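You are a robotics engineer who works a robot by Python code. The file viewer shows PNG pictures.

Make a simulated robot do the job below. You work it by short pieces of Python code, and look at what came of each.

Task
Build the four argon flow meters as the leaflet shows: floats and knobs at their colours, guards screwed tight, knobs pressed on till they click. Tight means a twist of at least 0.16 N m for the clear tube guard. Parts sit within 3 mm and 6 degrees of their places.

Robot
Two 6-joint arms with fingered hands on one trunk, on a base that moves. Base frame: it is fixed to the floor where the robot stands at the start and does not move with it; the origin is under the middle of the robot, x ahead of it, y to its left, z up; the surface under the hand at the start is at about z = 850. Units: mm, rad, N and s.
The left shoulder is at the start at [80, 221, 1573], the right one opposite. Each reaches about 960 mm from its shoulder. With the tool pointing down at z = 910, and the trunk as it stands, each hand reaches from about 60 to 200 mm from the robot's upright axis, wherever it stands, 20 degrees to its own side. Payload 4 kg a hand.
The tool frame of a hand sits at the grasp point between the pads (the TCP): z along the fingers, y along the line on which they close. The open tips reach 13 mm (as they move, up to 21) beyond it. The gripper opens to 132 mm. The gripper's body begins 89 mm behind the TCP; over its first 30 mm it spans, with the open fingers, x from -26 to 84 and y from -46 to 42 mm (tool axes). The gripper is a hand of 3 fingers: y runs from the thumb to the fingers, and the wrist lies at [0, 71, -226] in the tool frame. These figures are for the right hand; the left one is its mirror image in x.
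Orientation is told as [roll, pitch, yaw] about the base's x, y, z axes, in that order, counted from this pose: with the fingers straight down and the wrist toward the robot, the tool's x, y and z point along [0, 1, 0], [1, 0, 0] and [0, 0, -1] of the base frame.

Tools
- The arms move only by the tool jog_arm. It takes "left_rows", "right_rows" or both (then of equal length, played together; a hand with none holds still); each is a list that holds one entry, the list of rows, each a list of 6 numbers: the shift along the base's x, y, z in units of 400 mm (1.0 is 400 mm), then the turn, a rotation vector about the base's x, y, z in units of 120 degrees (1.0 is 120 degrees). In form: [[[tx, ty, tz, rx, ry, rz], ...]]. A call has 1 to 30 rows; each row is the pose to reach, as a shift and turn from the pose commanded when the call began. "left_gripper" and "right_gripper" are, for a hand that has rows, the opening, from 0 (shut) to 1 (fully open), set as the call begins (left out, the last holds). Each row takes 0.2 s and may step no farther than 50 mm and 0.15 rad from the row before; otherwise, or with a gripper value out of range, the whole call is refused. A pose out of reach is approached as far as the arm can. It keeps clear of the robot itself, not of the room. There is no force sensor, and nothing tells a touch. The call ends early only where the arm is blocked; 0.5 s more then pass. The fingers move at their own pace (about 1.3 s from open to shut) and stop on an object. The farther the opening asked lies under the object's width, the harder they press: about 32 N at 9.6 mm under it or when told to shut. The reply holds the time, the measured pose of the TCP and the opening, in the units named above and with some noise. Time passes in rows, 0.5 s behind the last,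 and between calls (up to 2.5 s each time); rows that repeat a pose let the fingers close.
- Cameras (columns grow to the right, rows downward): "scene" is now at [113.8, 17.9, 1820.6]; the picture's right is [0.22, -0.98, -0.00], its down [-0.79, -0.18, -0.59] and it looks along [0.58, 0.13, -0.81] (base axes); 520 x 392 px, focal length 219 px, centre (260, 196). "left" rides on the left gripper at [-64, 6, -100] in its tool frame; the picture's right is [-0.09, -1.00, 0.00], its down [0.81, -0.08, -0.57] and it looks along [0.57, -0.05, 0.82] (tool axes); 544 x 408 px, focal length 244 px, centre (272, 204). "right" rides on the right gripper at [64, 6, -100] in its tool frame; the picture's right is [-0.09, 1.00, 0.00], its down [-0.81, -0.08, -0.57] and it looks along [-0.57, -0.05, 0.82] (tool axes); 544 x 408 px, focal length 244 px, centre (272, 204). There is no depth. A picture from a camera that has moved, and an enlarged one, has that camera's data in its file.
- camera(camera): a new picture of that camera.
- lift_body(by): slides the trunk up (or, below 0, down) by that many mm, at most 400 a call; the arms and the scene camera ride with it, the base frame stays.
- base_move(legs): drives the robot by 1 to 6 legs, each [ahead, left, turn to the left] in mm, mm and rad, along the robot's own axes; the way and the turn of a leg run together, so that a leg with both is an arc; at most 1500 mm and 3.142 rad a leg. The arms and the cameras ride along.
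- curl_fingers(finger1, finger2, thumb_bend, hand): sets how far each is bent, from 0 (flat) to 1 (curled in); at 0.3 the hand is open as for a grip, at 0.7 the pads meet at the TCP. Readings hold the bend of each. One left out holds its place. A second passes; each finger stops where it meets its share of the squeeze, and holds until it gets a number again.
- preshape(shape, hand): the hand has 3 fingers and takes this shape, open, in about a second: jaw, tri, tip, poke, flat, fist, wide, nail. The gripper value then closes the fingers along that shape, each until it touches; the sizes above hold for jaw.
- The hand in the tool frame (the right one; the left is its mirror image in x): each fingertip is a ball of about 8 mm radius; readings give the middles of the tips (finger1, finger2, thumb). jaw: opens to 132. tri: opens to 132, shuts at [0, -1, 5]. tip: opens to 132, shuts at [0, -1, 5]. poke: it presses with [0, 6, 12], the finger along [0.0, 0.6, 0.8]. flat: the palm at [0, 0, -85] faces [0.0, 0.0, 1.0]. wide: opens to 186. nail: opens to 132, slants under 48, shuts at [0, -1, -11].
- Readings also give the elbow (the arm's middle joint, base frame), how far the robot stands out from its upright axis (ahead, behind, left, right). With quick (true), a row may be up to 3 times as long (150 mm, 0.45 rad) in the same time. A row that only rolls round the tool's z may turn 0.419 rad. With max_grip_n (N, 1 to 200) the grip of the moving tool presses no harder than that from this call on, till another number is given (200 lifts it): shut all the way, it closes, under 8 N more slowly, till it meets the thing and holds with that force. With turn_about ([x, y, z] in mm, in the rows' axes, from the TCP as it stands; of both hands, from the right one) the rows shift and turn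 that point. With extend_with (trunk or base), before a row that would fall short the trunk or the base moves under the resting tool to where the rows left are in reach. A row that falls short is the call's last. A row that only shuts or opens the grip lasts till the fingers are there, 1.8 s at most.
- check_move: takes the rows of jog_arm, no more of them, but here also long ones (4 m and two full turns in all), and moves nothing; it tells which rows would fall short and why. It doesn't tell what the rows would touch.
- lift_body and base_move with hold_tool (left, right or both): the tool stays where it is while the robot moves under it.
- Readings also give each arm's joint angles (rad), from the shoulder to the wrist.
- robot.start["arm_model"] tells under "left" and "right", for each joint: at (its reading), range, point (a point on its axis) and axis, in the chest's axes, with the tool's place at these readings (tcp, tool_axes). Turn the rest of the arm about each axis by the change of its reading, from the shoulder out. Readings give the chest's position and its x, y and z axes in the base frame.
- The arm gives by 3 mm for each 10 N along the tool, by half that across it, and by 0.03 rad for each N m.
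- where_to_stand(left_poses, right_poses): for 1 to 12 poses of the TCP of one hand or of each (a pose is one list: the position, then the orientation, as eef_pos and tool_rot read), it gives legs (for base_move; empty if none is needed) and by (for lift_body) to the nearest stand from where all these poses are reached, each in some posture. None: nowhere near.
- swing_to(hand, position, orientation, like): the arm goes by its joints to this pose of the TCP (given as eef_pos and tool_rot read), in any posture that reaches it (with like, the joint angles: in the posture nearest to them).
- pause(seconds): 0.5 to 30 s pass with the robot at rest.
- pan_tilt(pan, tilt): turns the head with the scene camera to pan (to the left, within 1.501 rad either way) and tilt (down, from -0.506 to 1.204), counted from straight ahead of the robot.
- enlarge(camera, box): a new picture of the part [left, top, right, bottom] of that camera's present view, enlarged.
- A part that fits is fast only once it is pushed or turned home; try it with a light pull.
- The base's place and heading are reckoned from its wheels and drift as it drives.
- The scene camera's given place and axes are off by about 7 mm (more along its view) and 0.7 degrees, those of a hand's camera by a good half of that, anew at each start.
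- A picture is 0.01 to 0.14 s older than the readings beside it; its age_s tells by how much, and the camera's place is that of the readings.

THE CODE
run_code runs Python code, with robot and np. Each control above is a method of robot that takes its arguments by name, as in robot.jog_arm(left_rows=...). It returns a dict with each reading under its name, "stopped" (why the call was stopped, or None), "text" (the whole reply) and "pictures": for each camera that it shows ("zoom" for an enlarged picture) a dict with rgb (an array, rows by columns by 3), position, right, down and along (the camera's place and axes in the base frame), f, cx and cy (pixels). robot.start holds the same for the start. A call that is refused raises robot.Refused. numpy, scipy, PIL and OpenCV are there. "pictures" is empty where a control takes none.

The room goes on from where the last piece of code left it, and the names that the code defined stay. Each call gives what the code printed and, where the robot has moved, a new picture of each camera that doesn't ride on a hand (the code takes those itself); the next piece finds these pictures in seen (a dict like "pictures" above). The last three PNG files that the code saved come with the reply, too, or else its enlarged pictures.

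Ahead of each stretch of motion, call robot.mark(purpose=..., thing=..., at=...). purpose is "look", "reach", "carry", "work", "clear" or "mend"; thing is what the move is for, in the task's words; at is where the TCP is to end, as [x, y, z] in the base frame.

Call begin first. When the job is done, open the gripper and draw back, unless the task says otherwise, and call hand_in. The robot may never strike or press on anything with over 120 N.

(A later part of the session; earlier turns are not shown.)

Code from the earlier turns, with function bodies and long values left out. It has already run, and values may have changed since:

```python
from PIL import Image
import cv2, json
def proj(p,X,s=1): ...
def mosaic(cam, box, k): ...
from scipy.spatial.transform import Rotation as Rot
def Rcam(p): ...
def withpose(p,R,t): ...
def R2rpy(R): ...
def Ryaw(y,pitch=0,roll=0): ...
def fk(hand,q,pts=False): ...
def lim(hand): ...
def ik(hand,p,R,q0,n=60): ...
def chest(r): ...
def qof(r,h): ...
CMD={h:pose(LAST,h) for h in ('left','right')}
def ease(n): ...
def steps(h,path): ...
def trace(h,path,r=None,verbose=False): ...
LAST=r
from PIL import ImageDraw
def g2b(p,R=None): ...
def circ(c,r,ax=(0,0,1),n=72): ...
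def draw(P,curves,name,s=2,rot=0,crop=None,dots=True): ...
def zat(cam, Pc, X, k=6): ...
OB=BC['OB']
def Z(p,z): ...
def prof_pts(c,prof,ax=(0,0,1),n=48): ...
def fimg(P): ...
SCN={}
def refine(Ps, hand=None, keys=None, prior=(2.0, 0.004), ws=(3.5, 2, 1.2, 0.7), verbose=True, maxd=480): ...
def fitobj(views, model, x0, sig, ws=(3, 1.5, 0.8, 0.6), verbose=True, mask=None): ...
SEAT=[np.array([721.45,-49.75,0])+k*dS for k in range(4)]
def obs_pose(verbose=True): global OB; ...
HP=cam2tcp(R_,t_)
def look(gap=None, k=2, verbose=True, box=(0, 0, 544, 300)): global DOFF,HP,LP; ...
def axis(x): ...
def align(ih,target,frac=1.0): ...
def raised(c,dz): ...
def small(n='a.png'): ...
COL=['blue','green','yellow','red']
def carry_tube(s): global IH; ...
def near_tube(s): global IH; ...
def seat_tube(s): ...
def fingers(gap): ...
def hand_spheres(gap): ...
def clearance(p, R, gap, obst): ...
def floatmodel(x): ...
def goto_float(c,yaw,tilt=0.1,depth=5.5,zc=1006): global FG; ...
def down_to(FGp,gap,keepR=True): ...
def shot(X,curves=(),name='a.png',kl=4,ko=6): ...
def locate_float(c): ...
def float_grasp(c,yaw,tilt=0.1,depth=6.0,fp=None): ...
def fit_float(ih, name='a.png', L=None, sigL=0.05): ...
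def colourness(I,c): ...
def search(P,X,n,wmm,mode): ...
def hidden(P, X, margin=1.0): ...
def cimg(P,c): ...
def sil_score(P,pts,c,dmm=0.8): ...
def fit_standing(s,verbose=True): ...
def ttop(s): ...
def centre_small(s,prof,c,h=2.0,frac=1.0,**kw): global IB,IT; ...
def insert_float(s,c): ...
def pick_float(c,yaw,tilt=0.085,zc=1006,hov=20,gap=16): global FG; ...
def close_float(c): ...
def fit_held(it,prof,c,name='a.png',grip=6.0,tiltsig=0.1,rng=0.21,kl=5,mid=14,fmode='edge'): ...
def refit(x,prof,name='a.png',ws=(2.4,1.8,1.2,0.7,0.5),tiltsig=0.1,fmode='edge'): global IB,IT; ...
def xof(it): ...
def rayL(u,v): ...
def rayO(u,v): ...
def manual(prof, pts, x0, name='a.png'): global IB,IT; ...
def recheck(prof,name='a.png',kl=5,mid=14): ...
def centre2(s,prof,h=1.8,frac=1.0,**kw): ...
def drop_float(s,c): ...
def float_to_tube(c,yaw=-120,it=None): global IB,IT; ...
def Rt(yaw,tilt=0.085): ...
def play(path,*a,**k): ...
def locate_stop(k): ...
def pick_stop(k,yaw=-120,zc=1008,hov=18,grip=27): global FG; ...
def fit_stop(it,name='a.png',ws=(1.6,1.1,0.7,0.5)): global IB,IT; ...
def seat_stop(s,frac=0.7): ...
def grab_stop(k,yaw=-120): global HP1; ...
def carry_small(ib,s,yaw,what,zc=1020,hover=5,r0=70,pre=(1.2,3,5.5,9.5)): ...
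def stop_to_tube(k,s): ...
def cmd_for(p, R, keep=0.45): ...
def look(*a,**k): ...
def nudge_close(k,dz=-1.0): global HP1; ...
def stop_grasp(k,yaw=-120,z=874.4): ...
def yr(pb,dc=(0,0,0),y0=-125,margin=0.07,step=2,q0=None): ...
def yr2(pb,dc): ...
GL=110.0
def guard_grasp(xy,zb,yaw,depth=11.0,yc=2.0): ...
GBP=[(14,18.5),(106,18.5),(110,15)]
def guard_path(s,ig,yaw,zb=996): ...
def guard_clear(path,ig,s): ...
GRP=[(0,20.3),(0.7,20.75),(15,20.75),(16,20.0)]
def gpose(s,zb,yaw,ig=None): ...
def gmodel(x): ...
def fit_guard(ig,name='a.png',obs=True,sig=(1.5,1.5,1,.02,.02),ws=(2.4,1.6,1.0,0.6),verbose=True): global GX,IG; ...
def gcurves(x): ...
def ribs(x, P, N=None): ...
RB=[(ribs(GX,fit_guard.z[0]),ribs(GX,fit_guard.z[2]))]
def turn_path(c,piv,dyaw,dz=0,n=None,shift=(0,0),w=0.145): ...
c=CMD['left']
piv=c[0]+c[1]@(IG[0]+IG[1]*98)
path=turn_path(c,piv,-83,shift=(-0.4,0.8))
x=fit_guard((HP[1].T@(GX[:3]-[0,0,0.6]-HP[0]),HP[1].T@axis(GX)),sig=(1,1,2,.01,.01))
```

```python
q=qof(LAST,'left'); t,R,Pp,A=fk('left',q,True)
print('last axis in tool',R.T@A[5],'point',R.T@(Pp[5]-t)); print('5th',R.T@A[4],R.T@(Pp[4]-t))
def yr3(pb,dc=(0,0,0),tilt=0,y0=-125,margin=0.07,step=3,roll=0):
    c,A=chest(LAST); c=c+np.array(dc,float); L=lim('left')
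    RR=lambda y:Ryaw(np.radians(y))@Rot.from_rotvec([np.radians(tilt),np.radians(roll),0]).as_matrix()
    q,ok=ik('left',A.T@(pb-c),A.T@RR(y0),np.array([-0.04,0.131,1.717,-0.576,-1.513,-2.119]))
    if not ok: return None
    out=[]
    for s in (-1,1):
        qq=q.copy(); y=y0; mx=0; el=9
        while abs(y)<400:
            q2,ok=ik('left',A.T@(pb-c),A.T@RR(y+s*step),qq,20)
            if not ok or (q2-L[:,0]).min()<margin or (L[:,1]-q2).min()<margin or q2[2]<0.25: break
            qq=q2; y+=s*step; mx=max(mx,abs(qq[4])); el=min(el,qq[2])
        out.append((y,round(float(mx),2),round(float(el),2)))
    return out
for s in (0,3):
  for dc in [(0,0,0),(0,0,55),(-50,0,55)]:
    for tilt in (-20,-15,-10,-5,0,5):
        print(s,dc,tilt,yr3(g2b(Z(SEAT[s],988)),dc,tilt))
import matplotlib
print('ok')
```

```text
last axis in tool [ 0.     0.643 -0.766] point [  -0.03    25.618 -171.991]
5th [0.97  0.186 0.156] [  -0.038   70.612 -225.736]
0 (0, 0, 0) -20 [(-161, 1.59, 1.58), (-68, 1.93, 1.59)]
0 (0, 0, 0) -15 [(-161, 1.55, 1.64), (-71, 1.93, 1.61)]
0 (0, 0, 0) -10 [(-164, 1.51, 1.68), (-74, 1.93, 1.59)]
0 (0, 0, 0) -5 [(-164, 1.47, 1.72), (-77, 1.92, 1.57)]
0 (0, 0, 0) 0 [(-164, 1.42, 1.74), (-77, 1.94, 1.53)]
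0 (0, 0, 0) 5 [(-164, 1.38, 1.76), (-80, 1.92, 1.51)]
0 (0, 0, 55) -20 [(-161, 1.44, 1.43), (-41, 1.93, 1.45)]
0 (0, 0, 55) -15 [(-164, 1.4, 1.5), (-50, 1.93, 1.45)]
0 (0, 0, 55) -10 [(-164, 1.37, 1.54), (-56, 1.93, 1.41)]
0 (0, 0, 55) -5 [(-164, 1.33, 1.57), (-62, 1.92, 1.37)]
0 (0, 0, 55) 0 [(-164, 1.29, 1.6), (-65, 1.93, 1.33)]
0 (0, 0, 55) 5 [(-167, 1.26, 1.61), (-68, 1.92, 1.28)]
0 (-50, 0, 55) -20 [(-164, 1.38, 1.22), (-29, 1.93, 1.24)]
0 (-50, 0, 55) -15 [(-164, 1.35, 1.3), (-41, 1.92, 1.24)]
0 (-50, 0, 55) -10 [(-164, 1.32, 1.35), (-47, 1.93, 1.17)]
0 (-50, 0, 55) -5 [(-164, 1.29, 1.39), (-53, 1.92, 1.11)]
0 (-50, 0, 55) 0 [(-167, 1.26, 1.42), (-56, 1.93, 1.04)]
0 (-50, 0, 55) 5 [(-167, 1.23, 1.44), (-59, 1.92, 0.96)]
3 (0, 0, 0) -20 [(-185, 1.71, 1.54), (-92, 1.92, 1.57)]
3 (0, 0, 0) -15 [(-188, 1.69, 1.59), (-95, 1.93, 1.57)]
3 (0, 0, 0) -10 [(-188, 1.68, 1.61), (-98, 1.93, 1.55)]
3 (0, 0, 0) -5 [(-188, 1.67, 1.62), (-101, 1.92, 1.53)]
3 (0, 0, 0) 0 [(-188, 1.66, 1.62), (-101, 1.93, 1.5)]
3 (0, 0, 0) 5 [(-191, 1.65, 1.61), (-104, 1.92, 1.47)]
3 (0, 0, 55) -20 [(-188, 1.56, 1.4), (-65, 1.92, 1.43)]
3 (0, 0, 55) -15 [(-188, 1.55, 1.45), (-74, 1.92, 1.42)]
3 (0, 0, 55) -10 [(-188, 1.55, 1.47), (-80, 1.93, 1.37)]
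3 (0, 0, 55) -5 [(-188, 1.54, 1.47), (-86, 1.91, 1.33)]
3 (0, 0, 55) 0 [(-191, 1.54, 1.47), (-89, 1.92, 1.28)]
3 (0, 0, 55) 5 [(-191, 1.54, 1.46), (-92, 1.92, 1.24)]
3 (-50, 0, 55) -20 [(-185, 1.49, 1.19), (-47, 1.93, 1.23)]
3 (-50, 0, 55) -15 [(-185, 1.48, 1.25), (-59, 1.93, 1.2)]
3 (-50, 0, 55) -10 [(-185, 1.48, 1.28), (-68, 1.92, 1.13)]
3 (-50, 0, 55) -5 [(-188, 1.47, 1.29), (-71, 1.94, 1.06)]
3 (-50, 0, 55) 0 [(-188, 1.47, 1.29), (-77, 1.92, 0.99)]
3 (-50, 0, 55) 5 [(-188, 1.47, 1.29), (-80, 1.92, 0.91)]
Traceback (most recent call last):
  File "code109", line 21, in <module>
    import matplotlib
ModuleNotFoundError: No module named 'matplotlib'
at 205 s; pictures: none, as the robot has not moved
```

```python
AXH=np.array([-0.4,2.7,0.0])
def doff(s,yaw):
    u=(yaw-YR[s][1])/(YR[s][0]-YR[s][1]); return DO[s][1]*(1-u)+DO[s][0]*u
YR={0:(-164,-80),1:(-172,-88),2:(-180,-96),3:(-188,-104)}
DO={s:[np.array([-1.3,-1.5,0.]),np.array([-2.3,0.4,0.])] for s in range(4)}
def spose(s,zb,yaw,depth=11.5):
    R=Ryaw(np.radians(yaw)); return g2b(Z(SEAT[s],zb+GL-depth+2.5)-R@AXH-doff(s,yaw),R)
def prof_n(dyaw,w):
    n=3
    def e(n):
        st=np.minimum(1,np.minimum(np.arange(n)+0.75,n-np.arange(n)-0.25)/1.9); return np.cumsum(st)/st.sum()
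    while np.diff(np.r_[0,e(n)]).max()*abs(np.radians(dyaw))>w: n+=1
    return e(n)
def sweep(s,ya,yb,za,zb,w=0.148,start=None):
    # rows from the present command (taken as yaw ya) to yaw yb, the start's mismatch fading out
    c=start or CMD['left']; a=spose(s,za,ya); dp=c[0]-a[0]; dr=Rot.from_matrix(c[1]@a[1].T).as_rotvec(); out=[]
    for u in prof_n(yb-ya,w):
        p,R=spose(s,za+(zb-za)*u,ya+(yb-ya)*u); f=max(0,1-1.6*u); out.append((p+dp*f,Rot.from_rotvec(dr*f).as_matrix()@R))
    return out
def gnow(zb=None,name='a.png',dz=0):
    look(verbose=False); obs_pose(False)
    p=GX[:3]+[0,0,dz]; x=fit_guard((HP[1].T@(p-HP[0]),HP[1].T@axis(GX)),name,sig=(1,1,2,.01,.01),verbose=False)
    print('t',LAST['time_s'],'gap',LAST['left_finger_gap'],'hand rpy',np.degrees(R2rpy(HP[1])).round(2),'minus cmd',look.off.round(1),'| guard',x[:3].round(2),'tilt',np.degrees(x[3:5]).round(1),'grip pt',(IG[0]+IG[1]*98).round(1))
    RB.append((ribs(GX,fit_guard.z[0]),ribs(GX,fit_guard.z[2]))); return x
path=[CMD['left']]+sweep(0,-164,-80,891.8,891.8,w=0.145); print(len(path),trace('left',path),steps('left',path))
robot.mark(purpose='work',thing='screw the clear tube guard (regrip)',at=path[-1][0].tolist())
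play(path,grip=44); x=gnow()
def plotribs(L,name='b.png'):
    im=Image.new('RGB',(1400,110*len(L)),'white'); d=ImageDraw.Draw(im)
    for i,(th,v) in enumerate(L):
        v=(v-v.mean())/v.std(); d.line([(10+(t-th[0])*12,55+110*i-15*a) for t,a in zip(th,v)],fill='black'); d.text((5,110*i),'%.1f'%th[0],fill='red')
    im.save(name)
plotribs([r[1] for r in RB]+[r[0] for r in RB])
```

```text
13 (np.float64(0.09), array([-0.067,  0.261,  1.551, -0.723, -1.914, -1.544])) (np.float64(0.595859704121013), 0.13793185697837188)
t 209.2 pos [727.  -46.2 997.7] err [-0.4 -0.5  1.1] rot err [ 0.02 -0.11 -0.19] gap 44.0 [[-11.7, 29.8, 5.7], [11.9, 30.5, 4.8], [0.3, -31.0, 3.8]]
t 209.2 gap 44.0 hand rpy [  0.09   0.02 -80.16] minus cmd [-1.9 -0.5 -0. ] | guard [721.46 -49.92 891.65] tilt [0.6 0.2] grip pt [0.5 1.7 3.1]
at 209 s; pictures: scene, a.png, b.png
```

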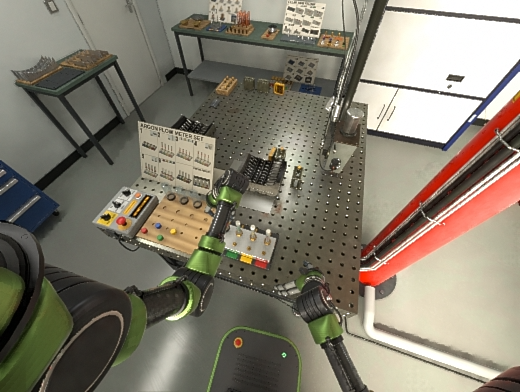

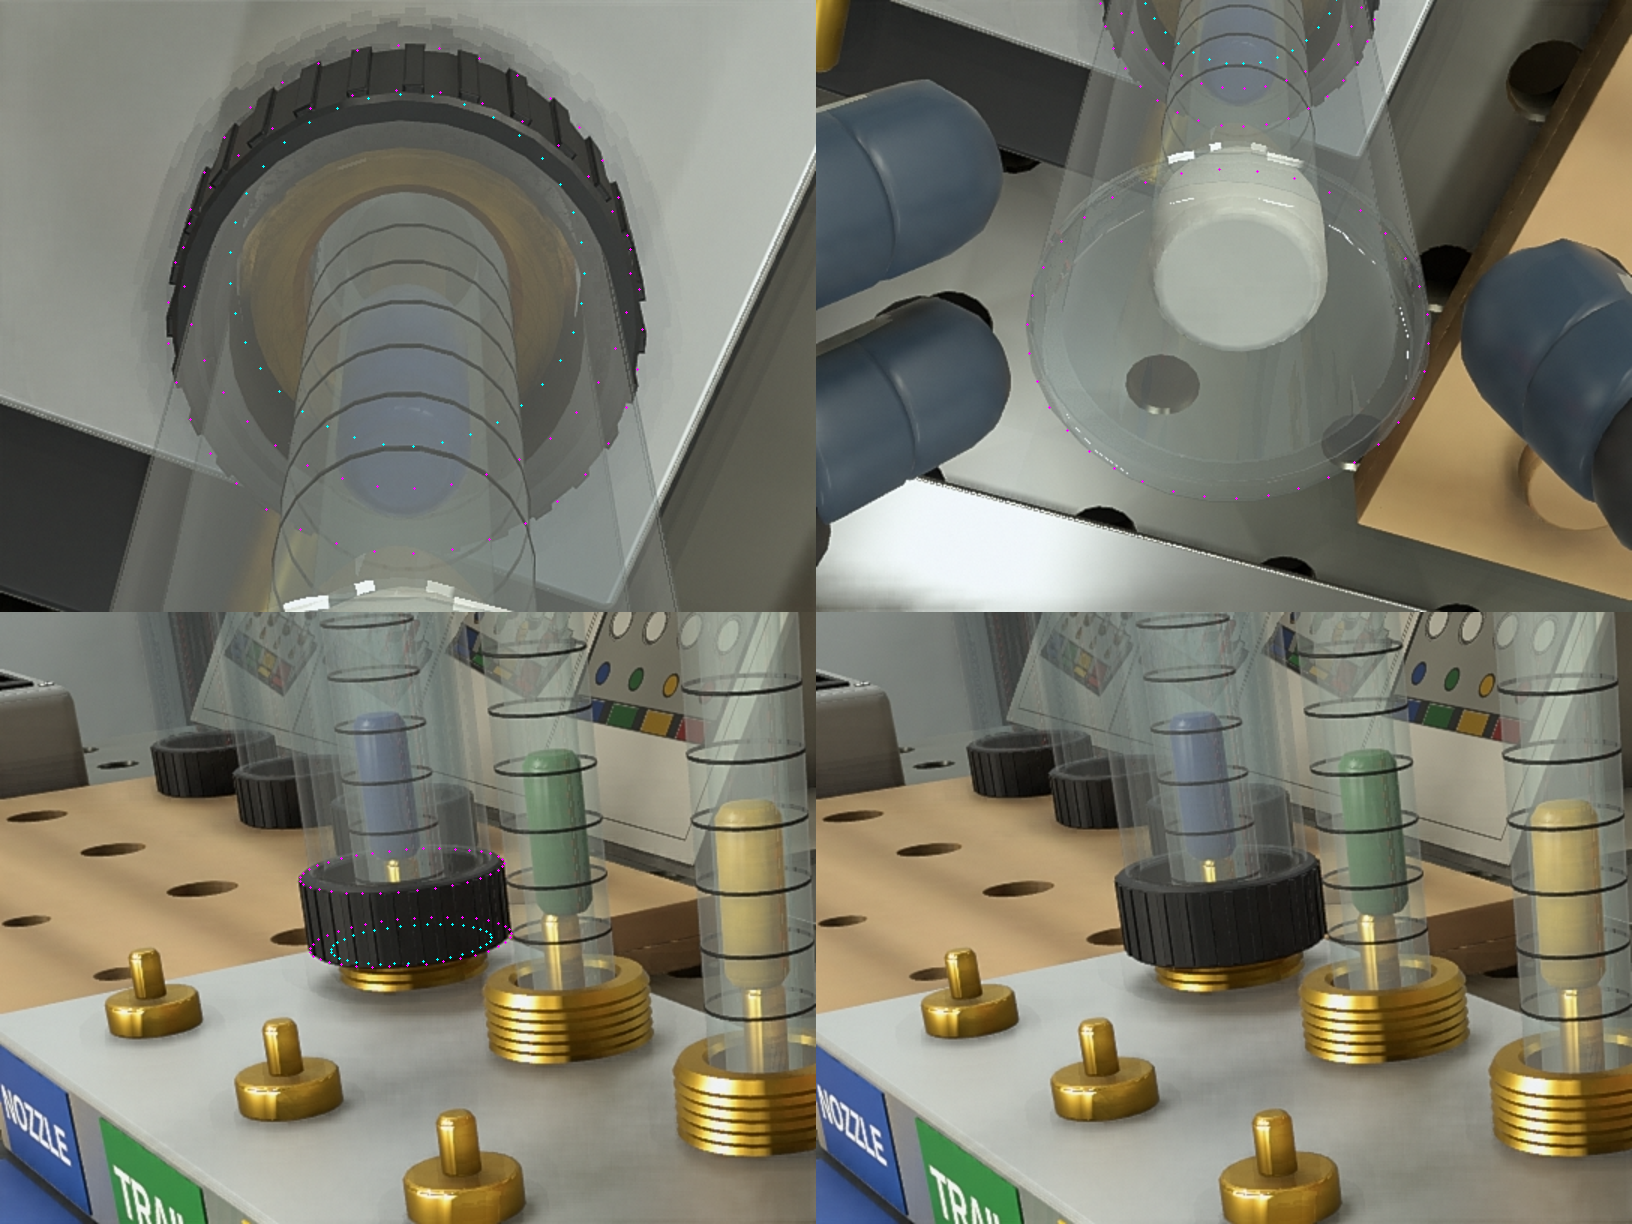

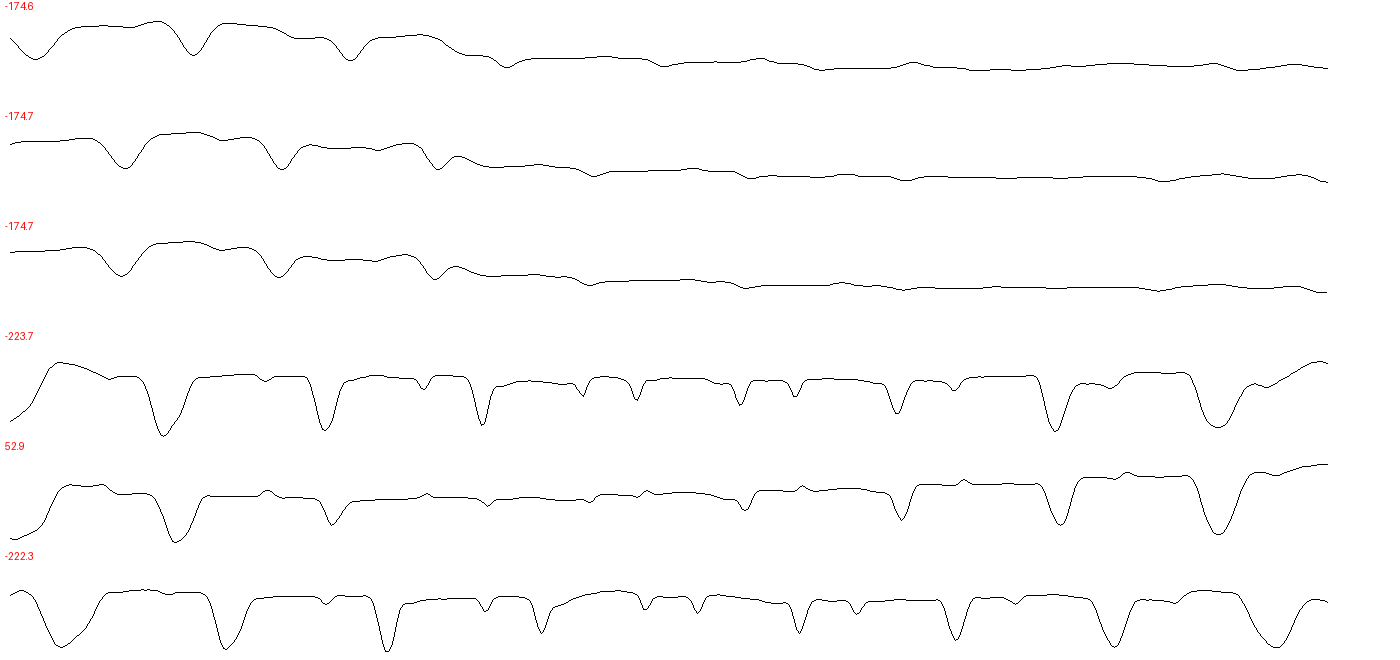

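```python
def phase(rb):
    th,v=rb; m=(th<th[0]+48); v=v[m]; th=th[m]; v=v-np.convolve(np.pad(v,25,'edge'),np.ones(51)/51,'valid'); w=np.hanning(len(v))
    c=sum(v*w*np.exp(1j*np.radians(th*28))); return (np.degrees(np.angle(-c))/28)%(360/28)
print([phase(r[1]).round(1) for r in RB])
def stroke(s,force=14,dz=-1.6,name='a.png',to=None):
    zb=GX[2]; path=[CMD['left']]+sweep(s,YR[s][1],YR[s][0] if to is None else to,zb,zb+dz)
    robot.mark(purpose='work',thing='screw the clear tube guard on the %s seat'%COL[s],at=path[-1][0].tolist())
    play(path,grip=0,force=force,show=False); ph=phase(RB[-1][1]); x=gnow(name=name,dz=-0.5)
    d=(YR[s][0] if to is None else to)-YR[s][1]; p=360/28
    print('  sank %.2f; rib phase %.1f, lag behind the hand (mod 12.9) %.1f'%(zb-x[2],phase(RB[-1][1]),(phase(RB[-1][1])-ph-d+2)%p-2)); return x
def back(s,name=None,frm=None):
    zb=GX[2]; path=[CMD['left']]+sweep(s,YR[s][0] if frm is None else frm,YR[s][1],zb,zb)
    robot.mark(purpose='work',thing='screw the clear tube guard (regrip)',at=path[-1][0].tolist())
    play(path,grip=44,show=False); x=gnow(name=name); print('  rib phase %.1f'%phase(RB[-1][1])); return x
x=stroke(0)
```

```text
[np.float64(7.2), np.float64(2.4), np.float64(2.2)]
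t 212.8 gap 30.9 hand rpy [  -0.25   -0.15 -164.22] minus cmd [-1.4 -2.   0.5] | guard [721.36 -50.04 891.36] tilt [ 0.3 -0.1] grip pt [-0.2  2.1  2.2]
  sank 0.29; rib phase 9.7, lag behind the hand (mod 12.9) 1.5
at 213 s; pictures: scene, a.png
```

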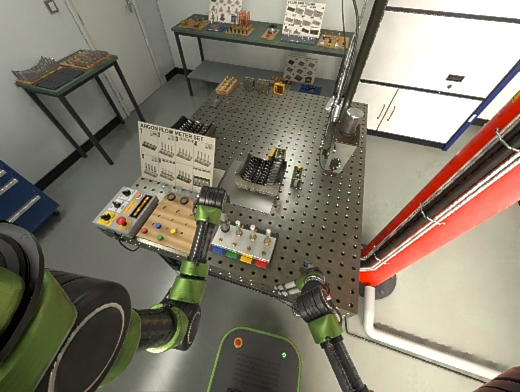

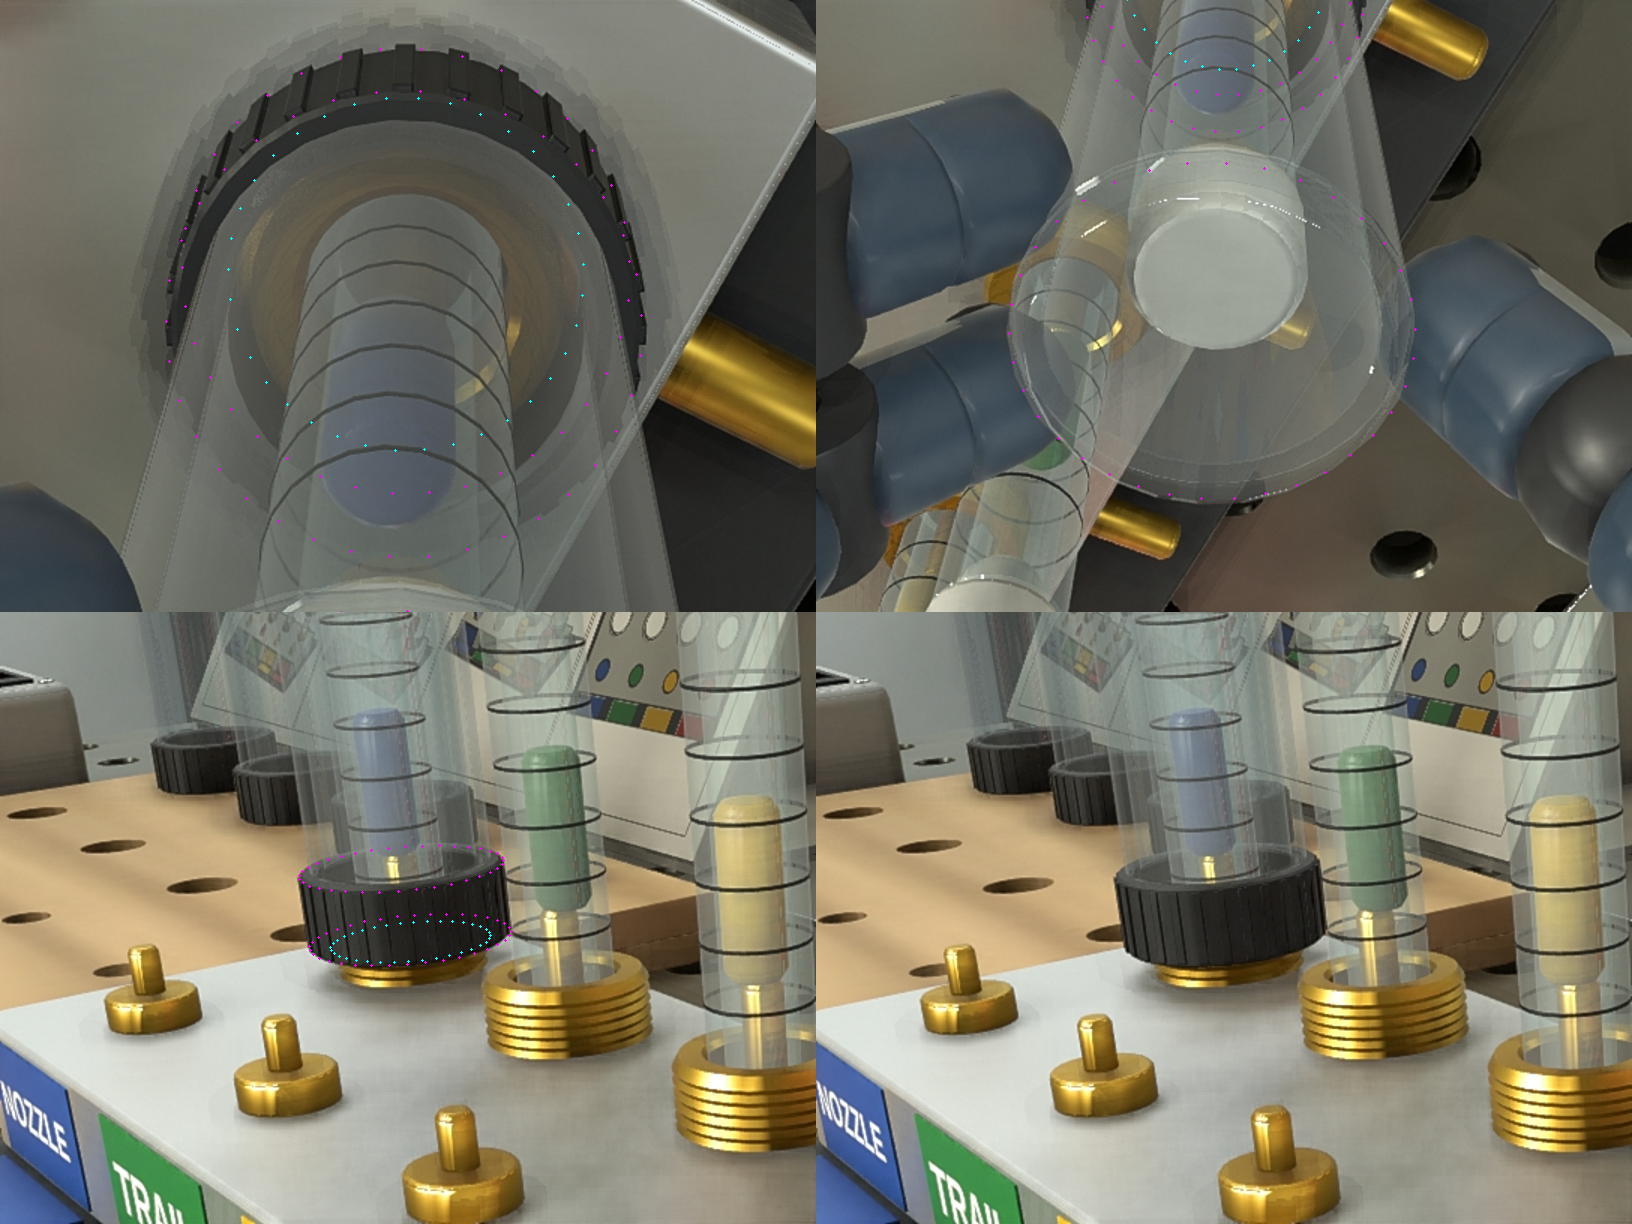

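```python
for dx in (-50,-60,-70,-80,-90,-100):
    print(dx,[yr3(g2b(Z(SEAT[s],990)),(dx,0,57),0,margin=0.05) for s in range(4)])
P=robot.camera(camera='scene')['pictures']['scene']
z=robot.enlarge(camera='scene',box=[135,140,222,206])['pictures']['zoom']; draw(z,[],'a.png',2.5)
zo=zat('right',OB,np.array([985,330,985.]),5); draw(zo,[],'b.png',2.5,180)
```

```text
-50 [[(-167, 1.26, 1.42), (-53, 1.95, 1.02)], [(-173, 1.34, 1.42), (-62, 1.95, 1.07)], [(-182, 1.41, 1.38), (-68, 1.96, 1.05)], [(-188, 1.47, 1.29), (-74, 1.94, 0.97)]]
-60 [[(-167, 1.25, 1.39), (-50, 1.95, 0.95)], [(-173, 1.33, 1.38), (-59, 1.95, 0.99)], [(-182, 1.4, 1.34), (-65, 1.95, 0.97)], [(-188, 1.46, 1.25), (-68, 1.95, 0.88)]]
-70 [[(-167, 1.24, 1.35), (-44, 1.95, 0.84)], [(-173, 1.31, 1.34), (-56, 1.94, 0.91)], [(-182, 1.38, 1.3), (-62, 1.95, 0.89)], [(-188, 1.44, 1.21), (-62, 1.95, 0.77)]]
-80 [[(-167, 1.23, 1.3), (-38, 1.95, 0.71)], [(-173, 1.3, 1.3), (-50, 1.95, 0.8)], [(-182, 1.37, 1.25), (-56, 1.95, 0.78)], [(-188, 1.42, 1.17), (154, 1.96, 0.42)]]
-90 [[(-167, 1.22, 1.26), (175, 1.92, 0.26)], [(-173, 1.29, 1.25), (-38, 1.95, 0.62)], [(-182, 1.35, 1.21), (-32, 1.96, 0.51)], [(-188, 1.41, 1.12), (-41, 1.88, 0.28)]]
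-100 [[(-167, 1.2, 1.21), (-29, 1.84, 0.26)], [(-173, 1.28, 1.21), (-23, 1.89, 0.25)], [(-182, 1.34, 1.16), (-35, 1.88, 0.3)], [(-188, 1.39, 1.07), (-59, 1.8, 0.35)]]
at 213 s; pictures: a.png, b.png
```

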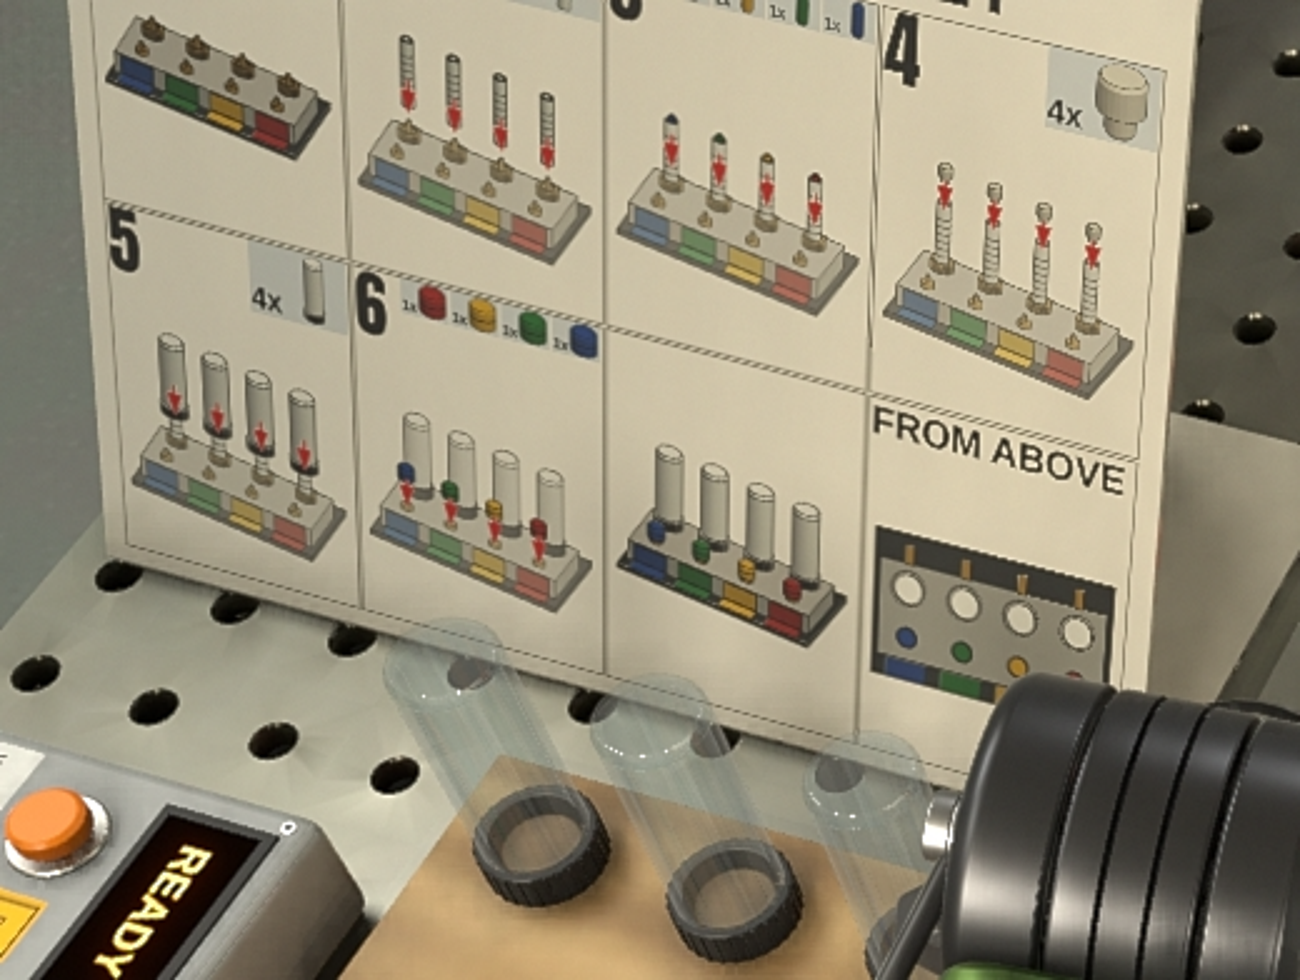

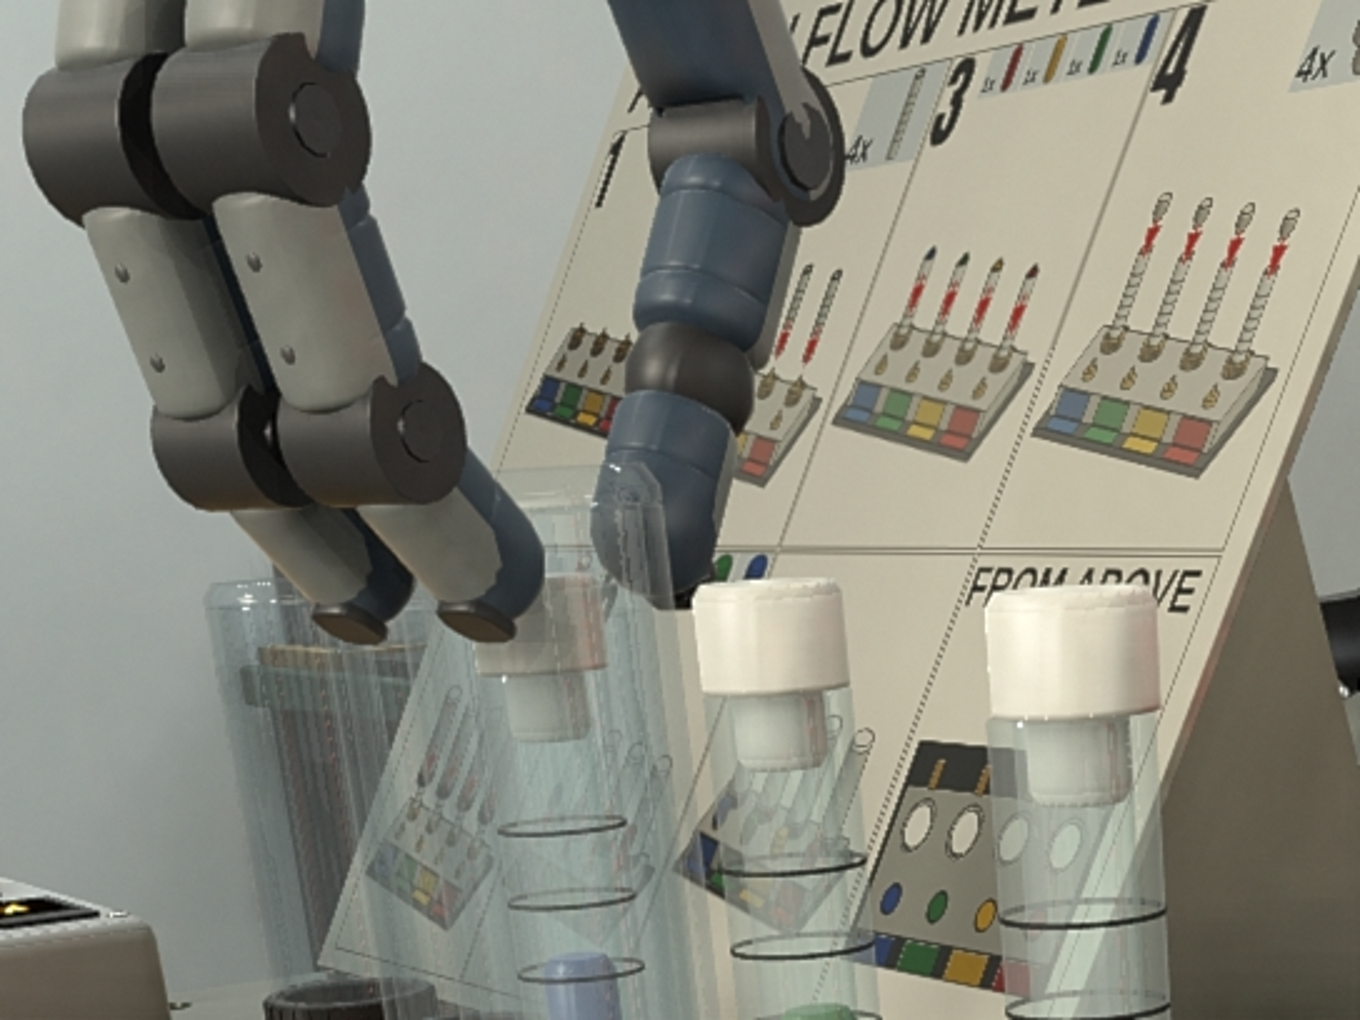

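```python
robot.mark(purpose='work',thing='screw the clear tube guard (regrip; trunk up for longer strokes)',at=CMD['left'][0].tolist())
play([CMD['left']],grip=46,show=False)
look(); h0=HP[0].copy(); r0=R2rpy(HP[1]); ob0=OB['position'].copy()
r=robot.lift_body(by=56,hold_tool='both'); LAST=r; print(r['text'][:900])
look(); print('moved',HP[0]-h0,np.degrees(R2rpy(HP[1])-r0))
P,_=mosaic('right',[136,60,408,264],4); P=withpose(P,Rcam(OB),OB['position'])
R_,t_=refine([P],None,keys=('hole','seat','coll'),prior=(3,0.01),ws=(5,3,2,1,0.6),maxd=480); OB=withpose(OB,R_,t_); obs_pose(True); print(OB['position']-ob0)
x=gnow()
print([yr3(g2b(Z(SEAT[s],990)),(0,0,0),0,margin=0.06,step=1) for s in range(4)])
```

```text
refine: n 392 feats 19 med 0.15 shift [ 0.7  -0.36 -0.54] rot [ 0.06  0.08 -0.12]
hand [723.738 -49.07  990.917] rpy [  -0.218   -0.115 -164.212] minus cmd [-1.717 -1.18  -0.135]
time_s: 215.4
left_eef_pos: [727.9, -47.7, 995.6]
left_tool_rot: [-0.003, -0.003, -2.862]
left_finger_gap: 45.0
left_shape: jaw
left_bend: [0.56, 0.56, 0.57]
left_fingertips: [[-11.5, 31.0, 5.1], [12.2, 31.1, 4.7], [-0.2, -31.5, 3.6]]
left_joint angles: [0.04, 0.019, 0.0, 1.7, -0.182, -1.045, -2.866]
left_elbow: [317.4, -81.1, 1208.6]
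right_eef_pos: [565.2, -365.5, 954.4]
right_tool_rot: [-0.517, 0.0, 2.513]
right_finger_gap: 131.9
right_shape: jaw
right_bend: [0.3, 0.3, 0.3]
right_fingertips: [[11.7, 74.1, 4.8], [-12.2, 74.3, 5.0], [-0.3, -75.0, 3.5]]
right_joint angles: [-0.576, -0.459, 0.0, 1.908, -0.668, -0.848, -1.449]
right_elbow: [160.6, -597.8, 1228.2]
trunk travel left (down, up): [-837.0, 3.0]
robot x, y, heading: [191.6, -300.6, 0.001]
stands out: [607.0, 290.0, 343.0, 365.0]
chest position: [193.2, -304.3, 1582.4]
chest axes: [[1.0, -0.0004, -0.0012], [0.0004, 1.0, -0.0001], 
refine: n 384 feats 18 med 0.17 shift [ 0.73 -0.61 -0.54] rot [ 0.07  0.11 -0.12]
hand [723.809 -49.5   990.88 ] rpy [  -0.248   -0.164 -164.221] minus cmd [-1.646 -1.61  -0.172]
moved [ 0.071 -0.43  -0.037] [-0.03  -0.05  -0.009]
refine: n 751 feats 28 med 0.13 shift [-0.2   0.61 -0.51] rot [-0.01 -0.01  0.01]
refine: n 756 feats 28 med 0.13 shift [-0.    0.01 -0.01] rot [-0. -0. -0.]
[-0.198  0.624 -0.523]
t 215.4 gap 45.0 hand rpy [  -0.25   -0.16 -164.22] minus cmd [-1.7 -1.6 -0.2] | guard [721.34 -50.05 890.69] tilt [ 0.5 -0.5] grip pt [0.9 2.  2.2]
[[(-167, 1.32, 1.61), (-64, 1.94, 1.34)], [(-175, 1.41, 1.6), (-73, 1.94, 1.37)], [(-183, 1.49, 1.55), (-81, 1.94, 1.35)], [(-191, 1.57, 1.48), (-87, 1.94, 1.29)]]
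at 215 s; pictures: scene, a.png
```

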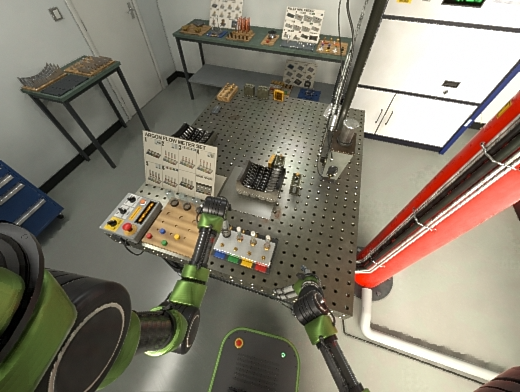

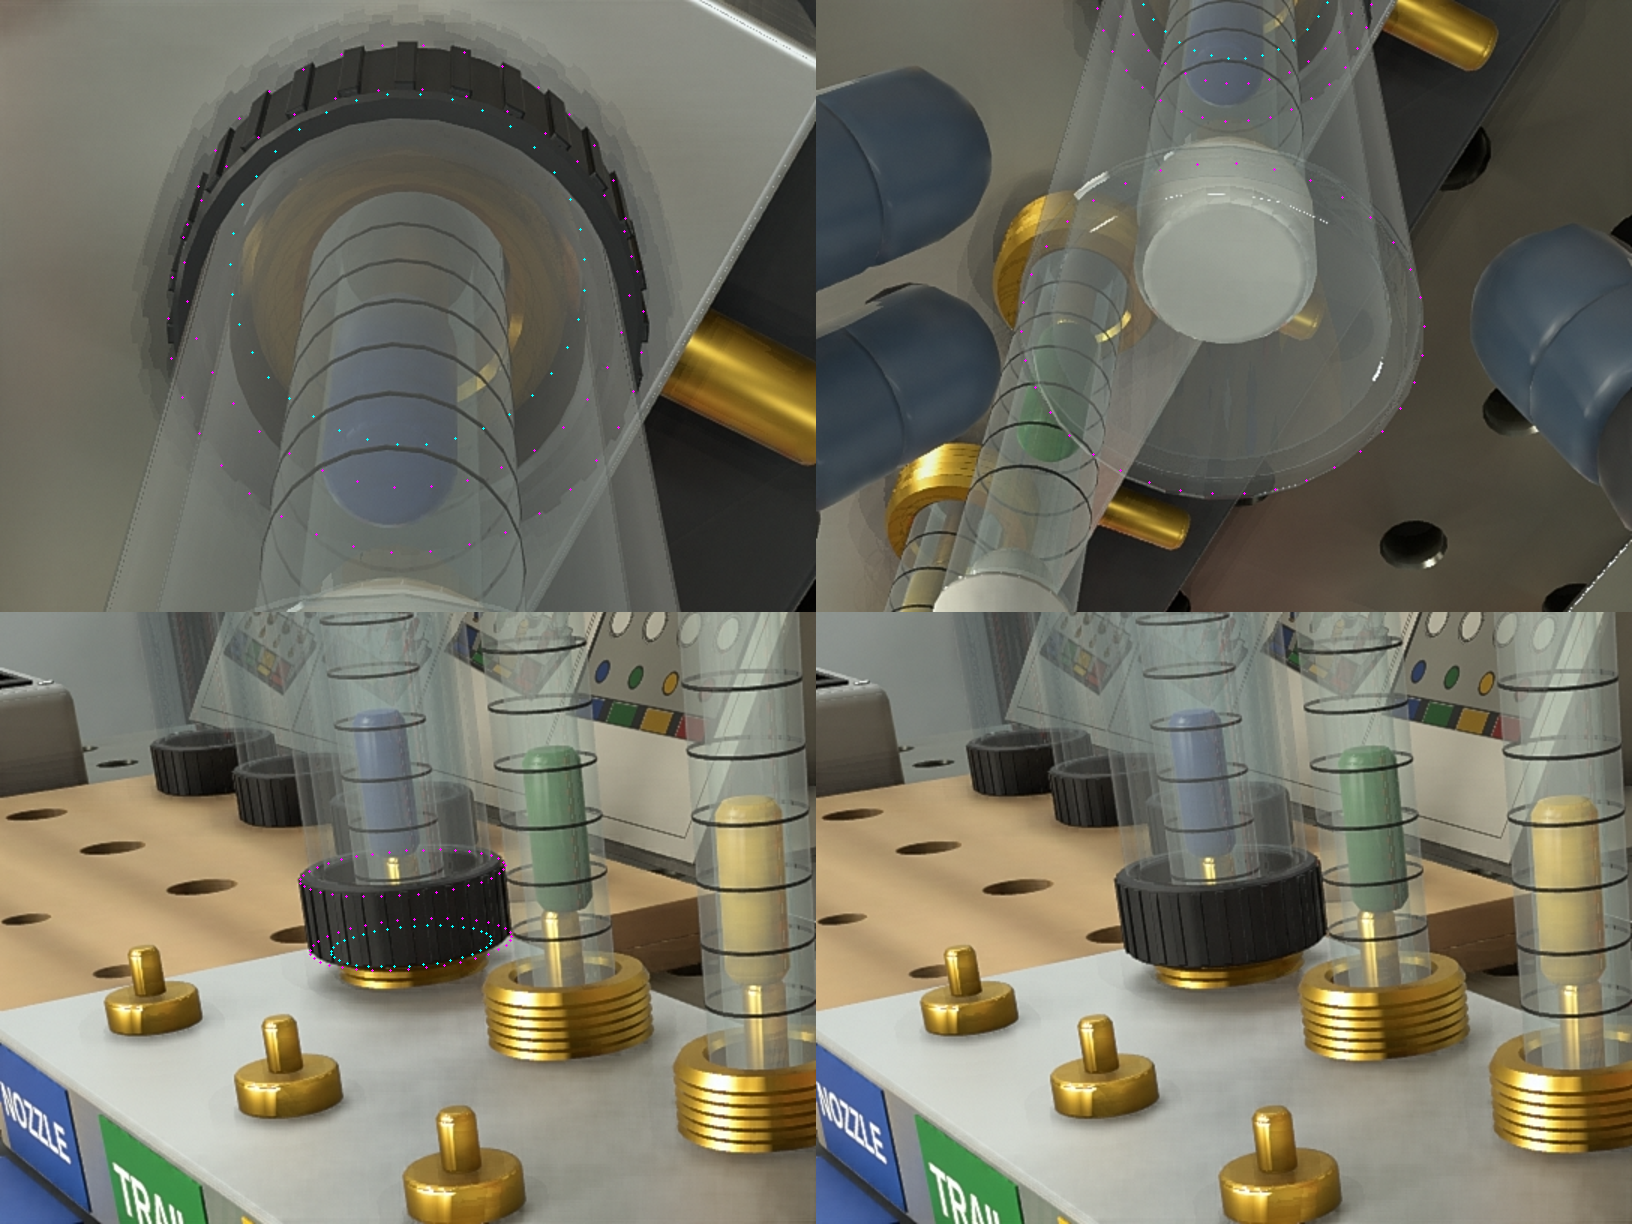

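```python
def zring(P,xy,z0):
    d=P['position']-xy; az0=np.arctan2(d[1],d[0]); img=fimg(P)[...,0].astype(np.float32); out=[]
    zz=np.arange(z0+3.5,z0-3,-0.04)
    for a in np.radians(np.arange(-45,30,1.5)):
        X=np.stack([xy[0]+20.35*np.cos(az0+a)+0*zz,xy[1]+20.35*np.sin(az0+a)+0*zz,zz],-1); uv=proj(P,X)-0.5
        v=cv2.remap(img,uv[None,:,0].astype(np.float32),uv[None,:,1].astype(np.float32),cv2.INTER_LINEAR)[0]
        i=np.argmax(v>np.median(v[:30])+25)
        if i>0: out.append(zz[i])
    return float(np.percentile(out,60))
def gnow(name='a.png',dz=0,s=None):
    global GX
    look(verbose=False); obs_pose(False)
    p=GX[:3]+[0,0,dz]; zo=zat('right',OB,p+[0,0,5],6); p[2]=zring(zo,p,p[2])+ZOFF
    x=fit_guard((HP[1].T@(p-HP[0]),HP[1].T@axis(GX)),name,sig=(0.7,0.7,0.02,.01,.01),ws=(1.6,1,0.6),verbose=False)
    print('t',LAST['time_s'],'gap',LAST['left_finger_gap'],'hand rpy',np.degrees(R2rpy(HP[1])).round(2),'minus cmd',look.off.round(1),'| guard',x[:3].round(2),'tilt',np.degrees(x[3:5]).round(1),'grip pt',(IG[0]+IG[1]*98).round(1))
    RB.append((ribs(GX,fit_guard.z[0]),ribs(GX,fit_guard.z[2]))); return x
ZOFF=0
x=gnow(None); print(phase(RB[-1][1]))
YR={0:(-164,-66),1:(-172,-75),2:(-180,-83),3:(-188,-89)}
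DO={s:[np.array([-1.6,-1.4,0.]),np.array([-2.1,0.0,0.])] for s in range(4)}
def back(s,name=None,frm=None,w=0.27):
    zb=GX[2]; hold=[CMD['left']] if LAST['left_finger_gap']<40 else []
    robot.mark(purpose='work',thing='screw the clear tube guard (regrip)',at=spose(s,zb,YR[s][1])[0].tolist())
    try: play(hold+sweep(s,YR[s][0] if frm is None else frm,YR[s][1],zb,zb,w=w),grip=45,show=False)
    except robot.Refused as e:
        print('refused',e); play(hold+sweep(s,YR[s][0] if frm is None else frm,YR[s][1],zb,zb),grip=45,show=False)
    x=gnow(name=name); print('  rib phase %.1f'%phase(RB[-1][1])); return x
x=back(0); x=stroke(0)
```

```text
t 215.4 gap 45.0 hand rpy [  -0.25   -0.16 -164.22] minus cmd [-1.6 -1.6 -0.2] | guard [721.38 -50.03 891.19] tilt [ 0.3 -0.3] grip pt [0.6 2.1 1.7]
9.53369893298709
t 217.5 gap 45.0 hand rpy [ -0.15  -0.02 -66.06] minus cmd [-2.5 -0.7  0.4] | guard [721.58 -49.86 891.07] tilt [0.7 0.3] grip pt [1.6 2.3 3.5]
  rib phase 9.1
t 221.3 gap 28.2 hand rpy [   0.02   -0.09 -164.06] minus cmd [-1.  -1.   0.8] | guard [721.53 -49.89 890.72] tilt [ 0.2 -0.2] grip pt [0.4 3.1 2.5]
  sank 0.35; rib phase 2.0, lag behind the hand (mod 12.9) 0.8
at 221 s; pictures: scene, a.png
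```

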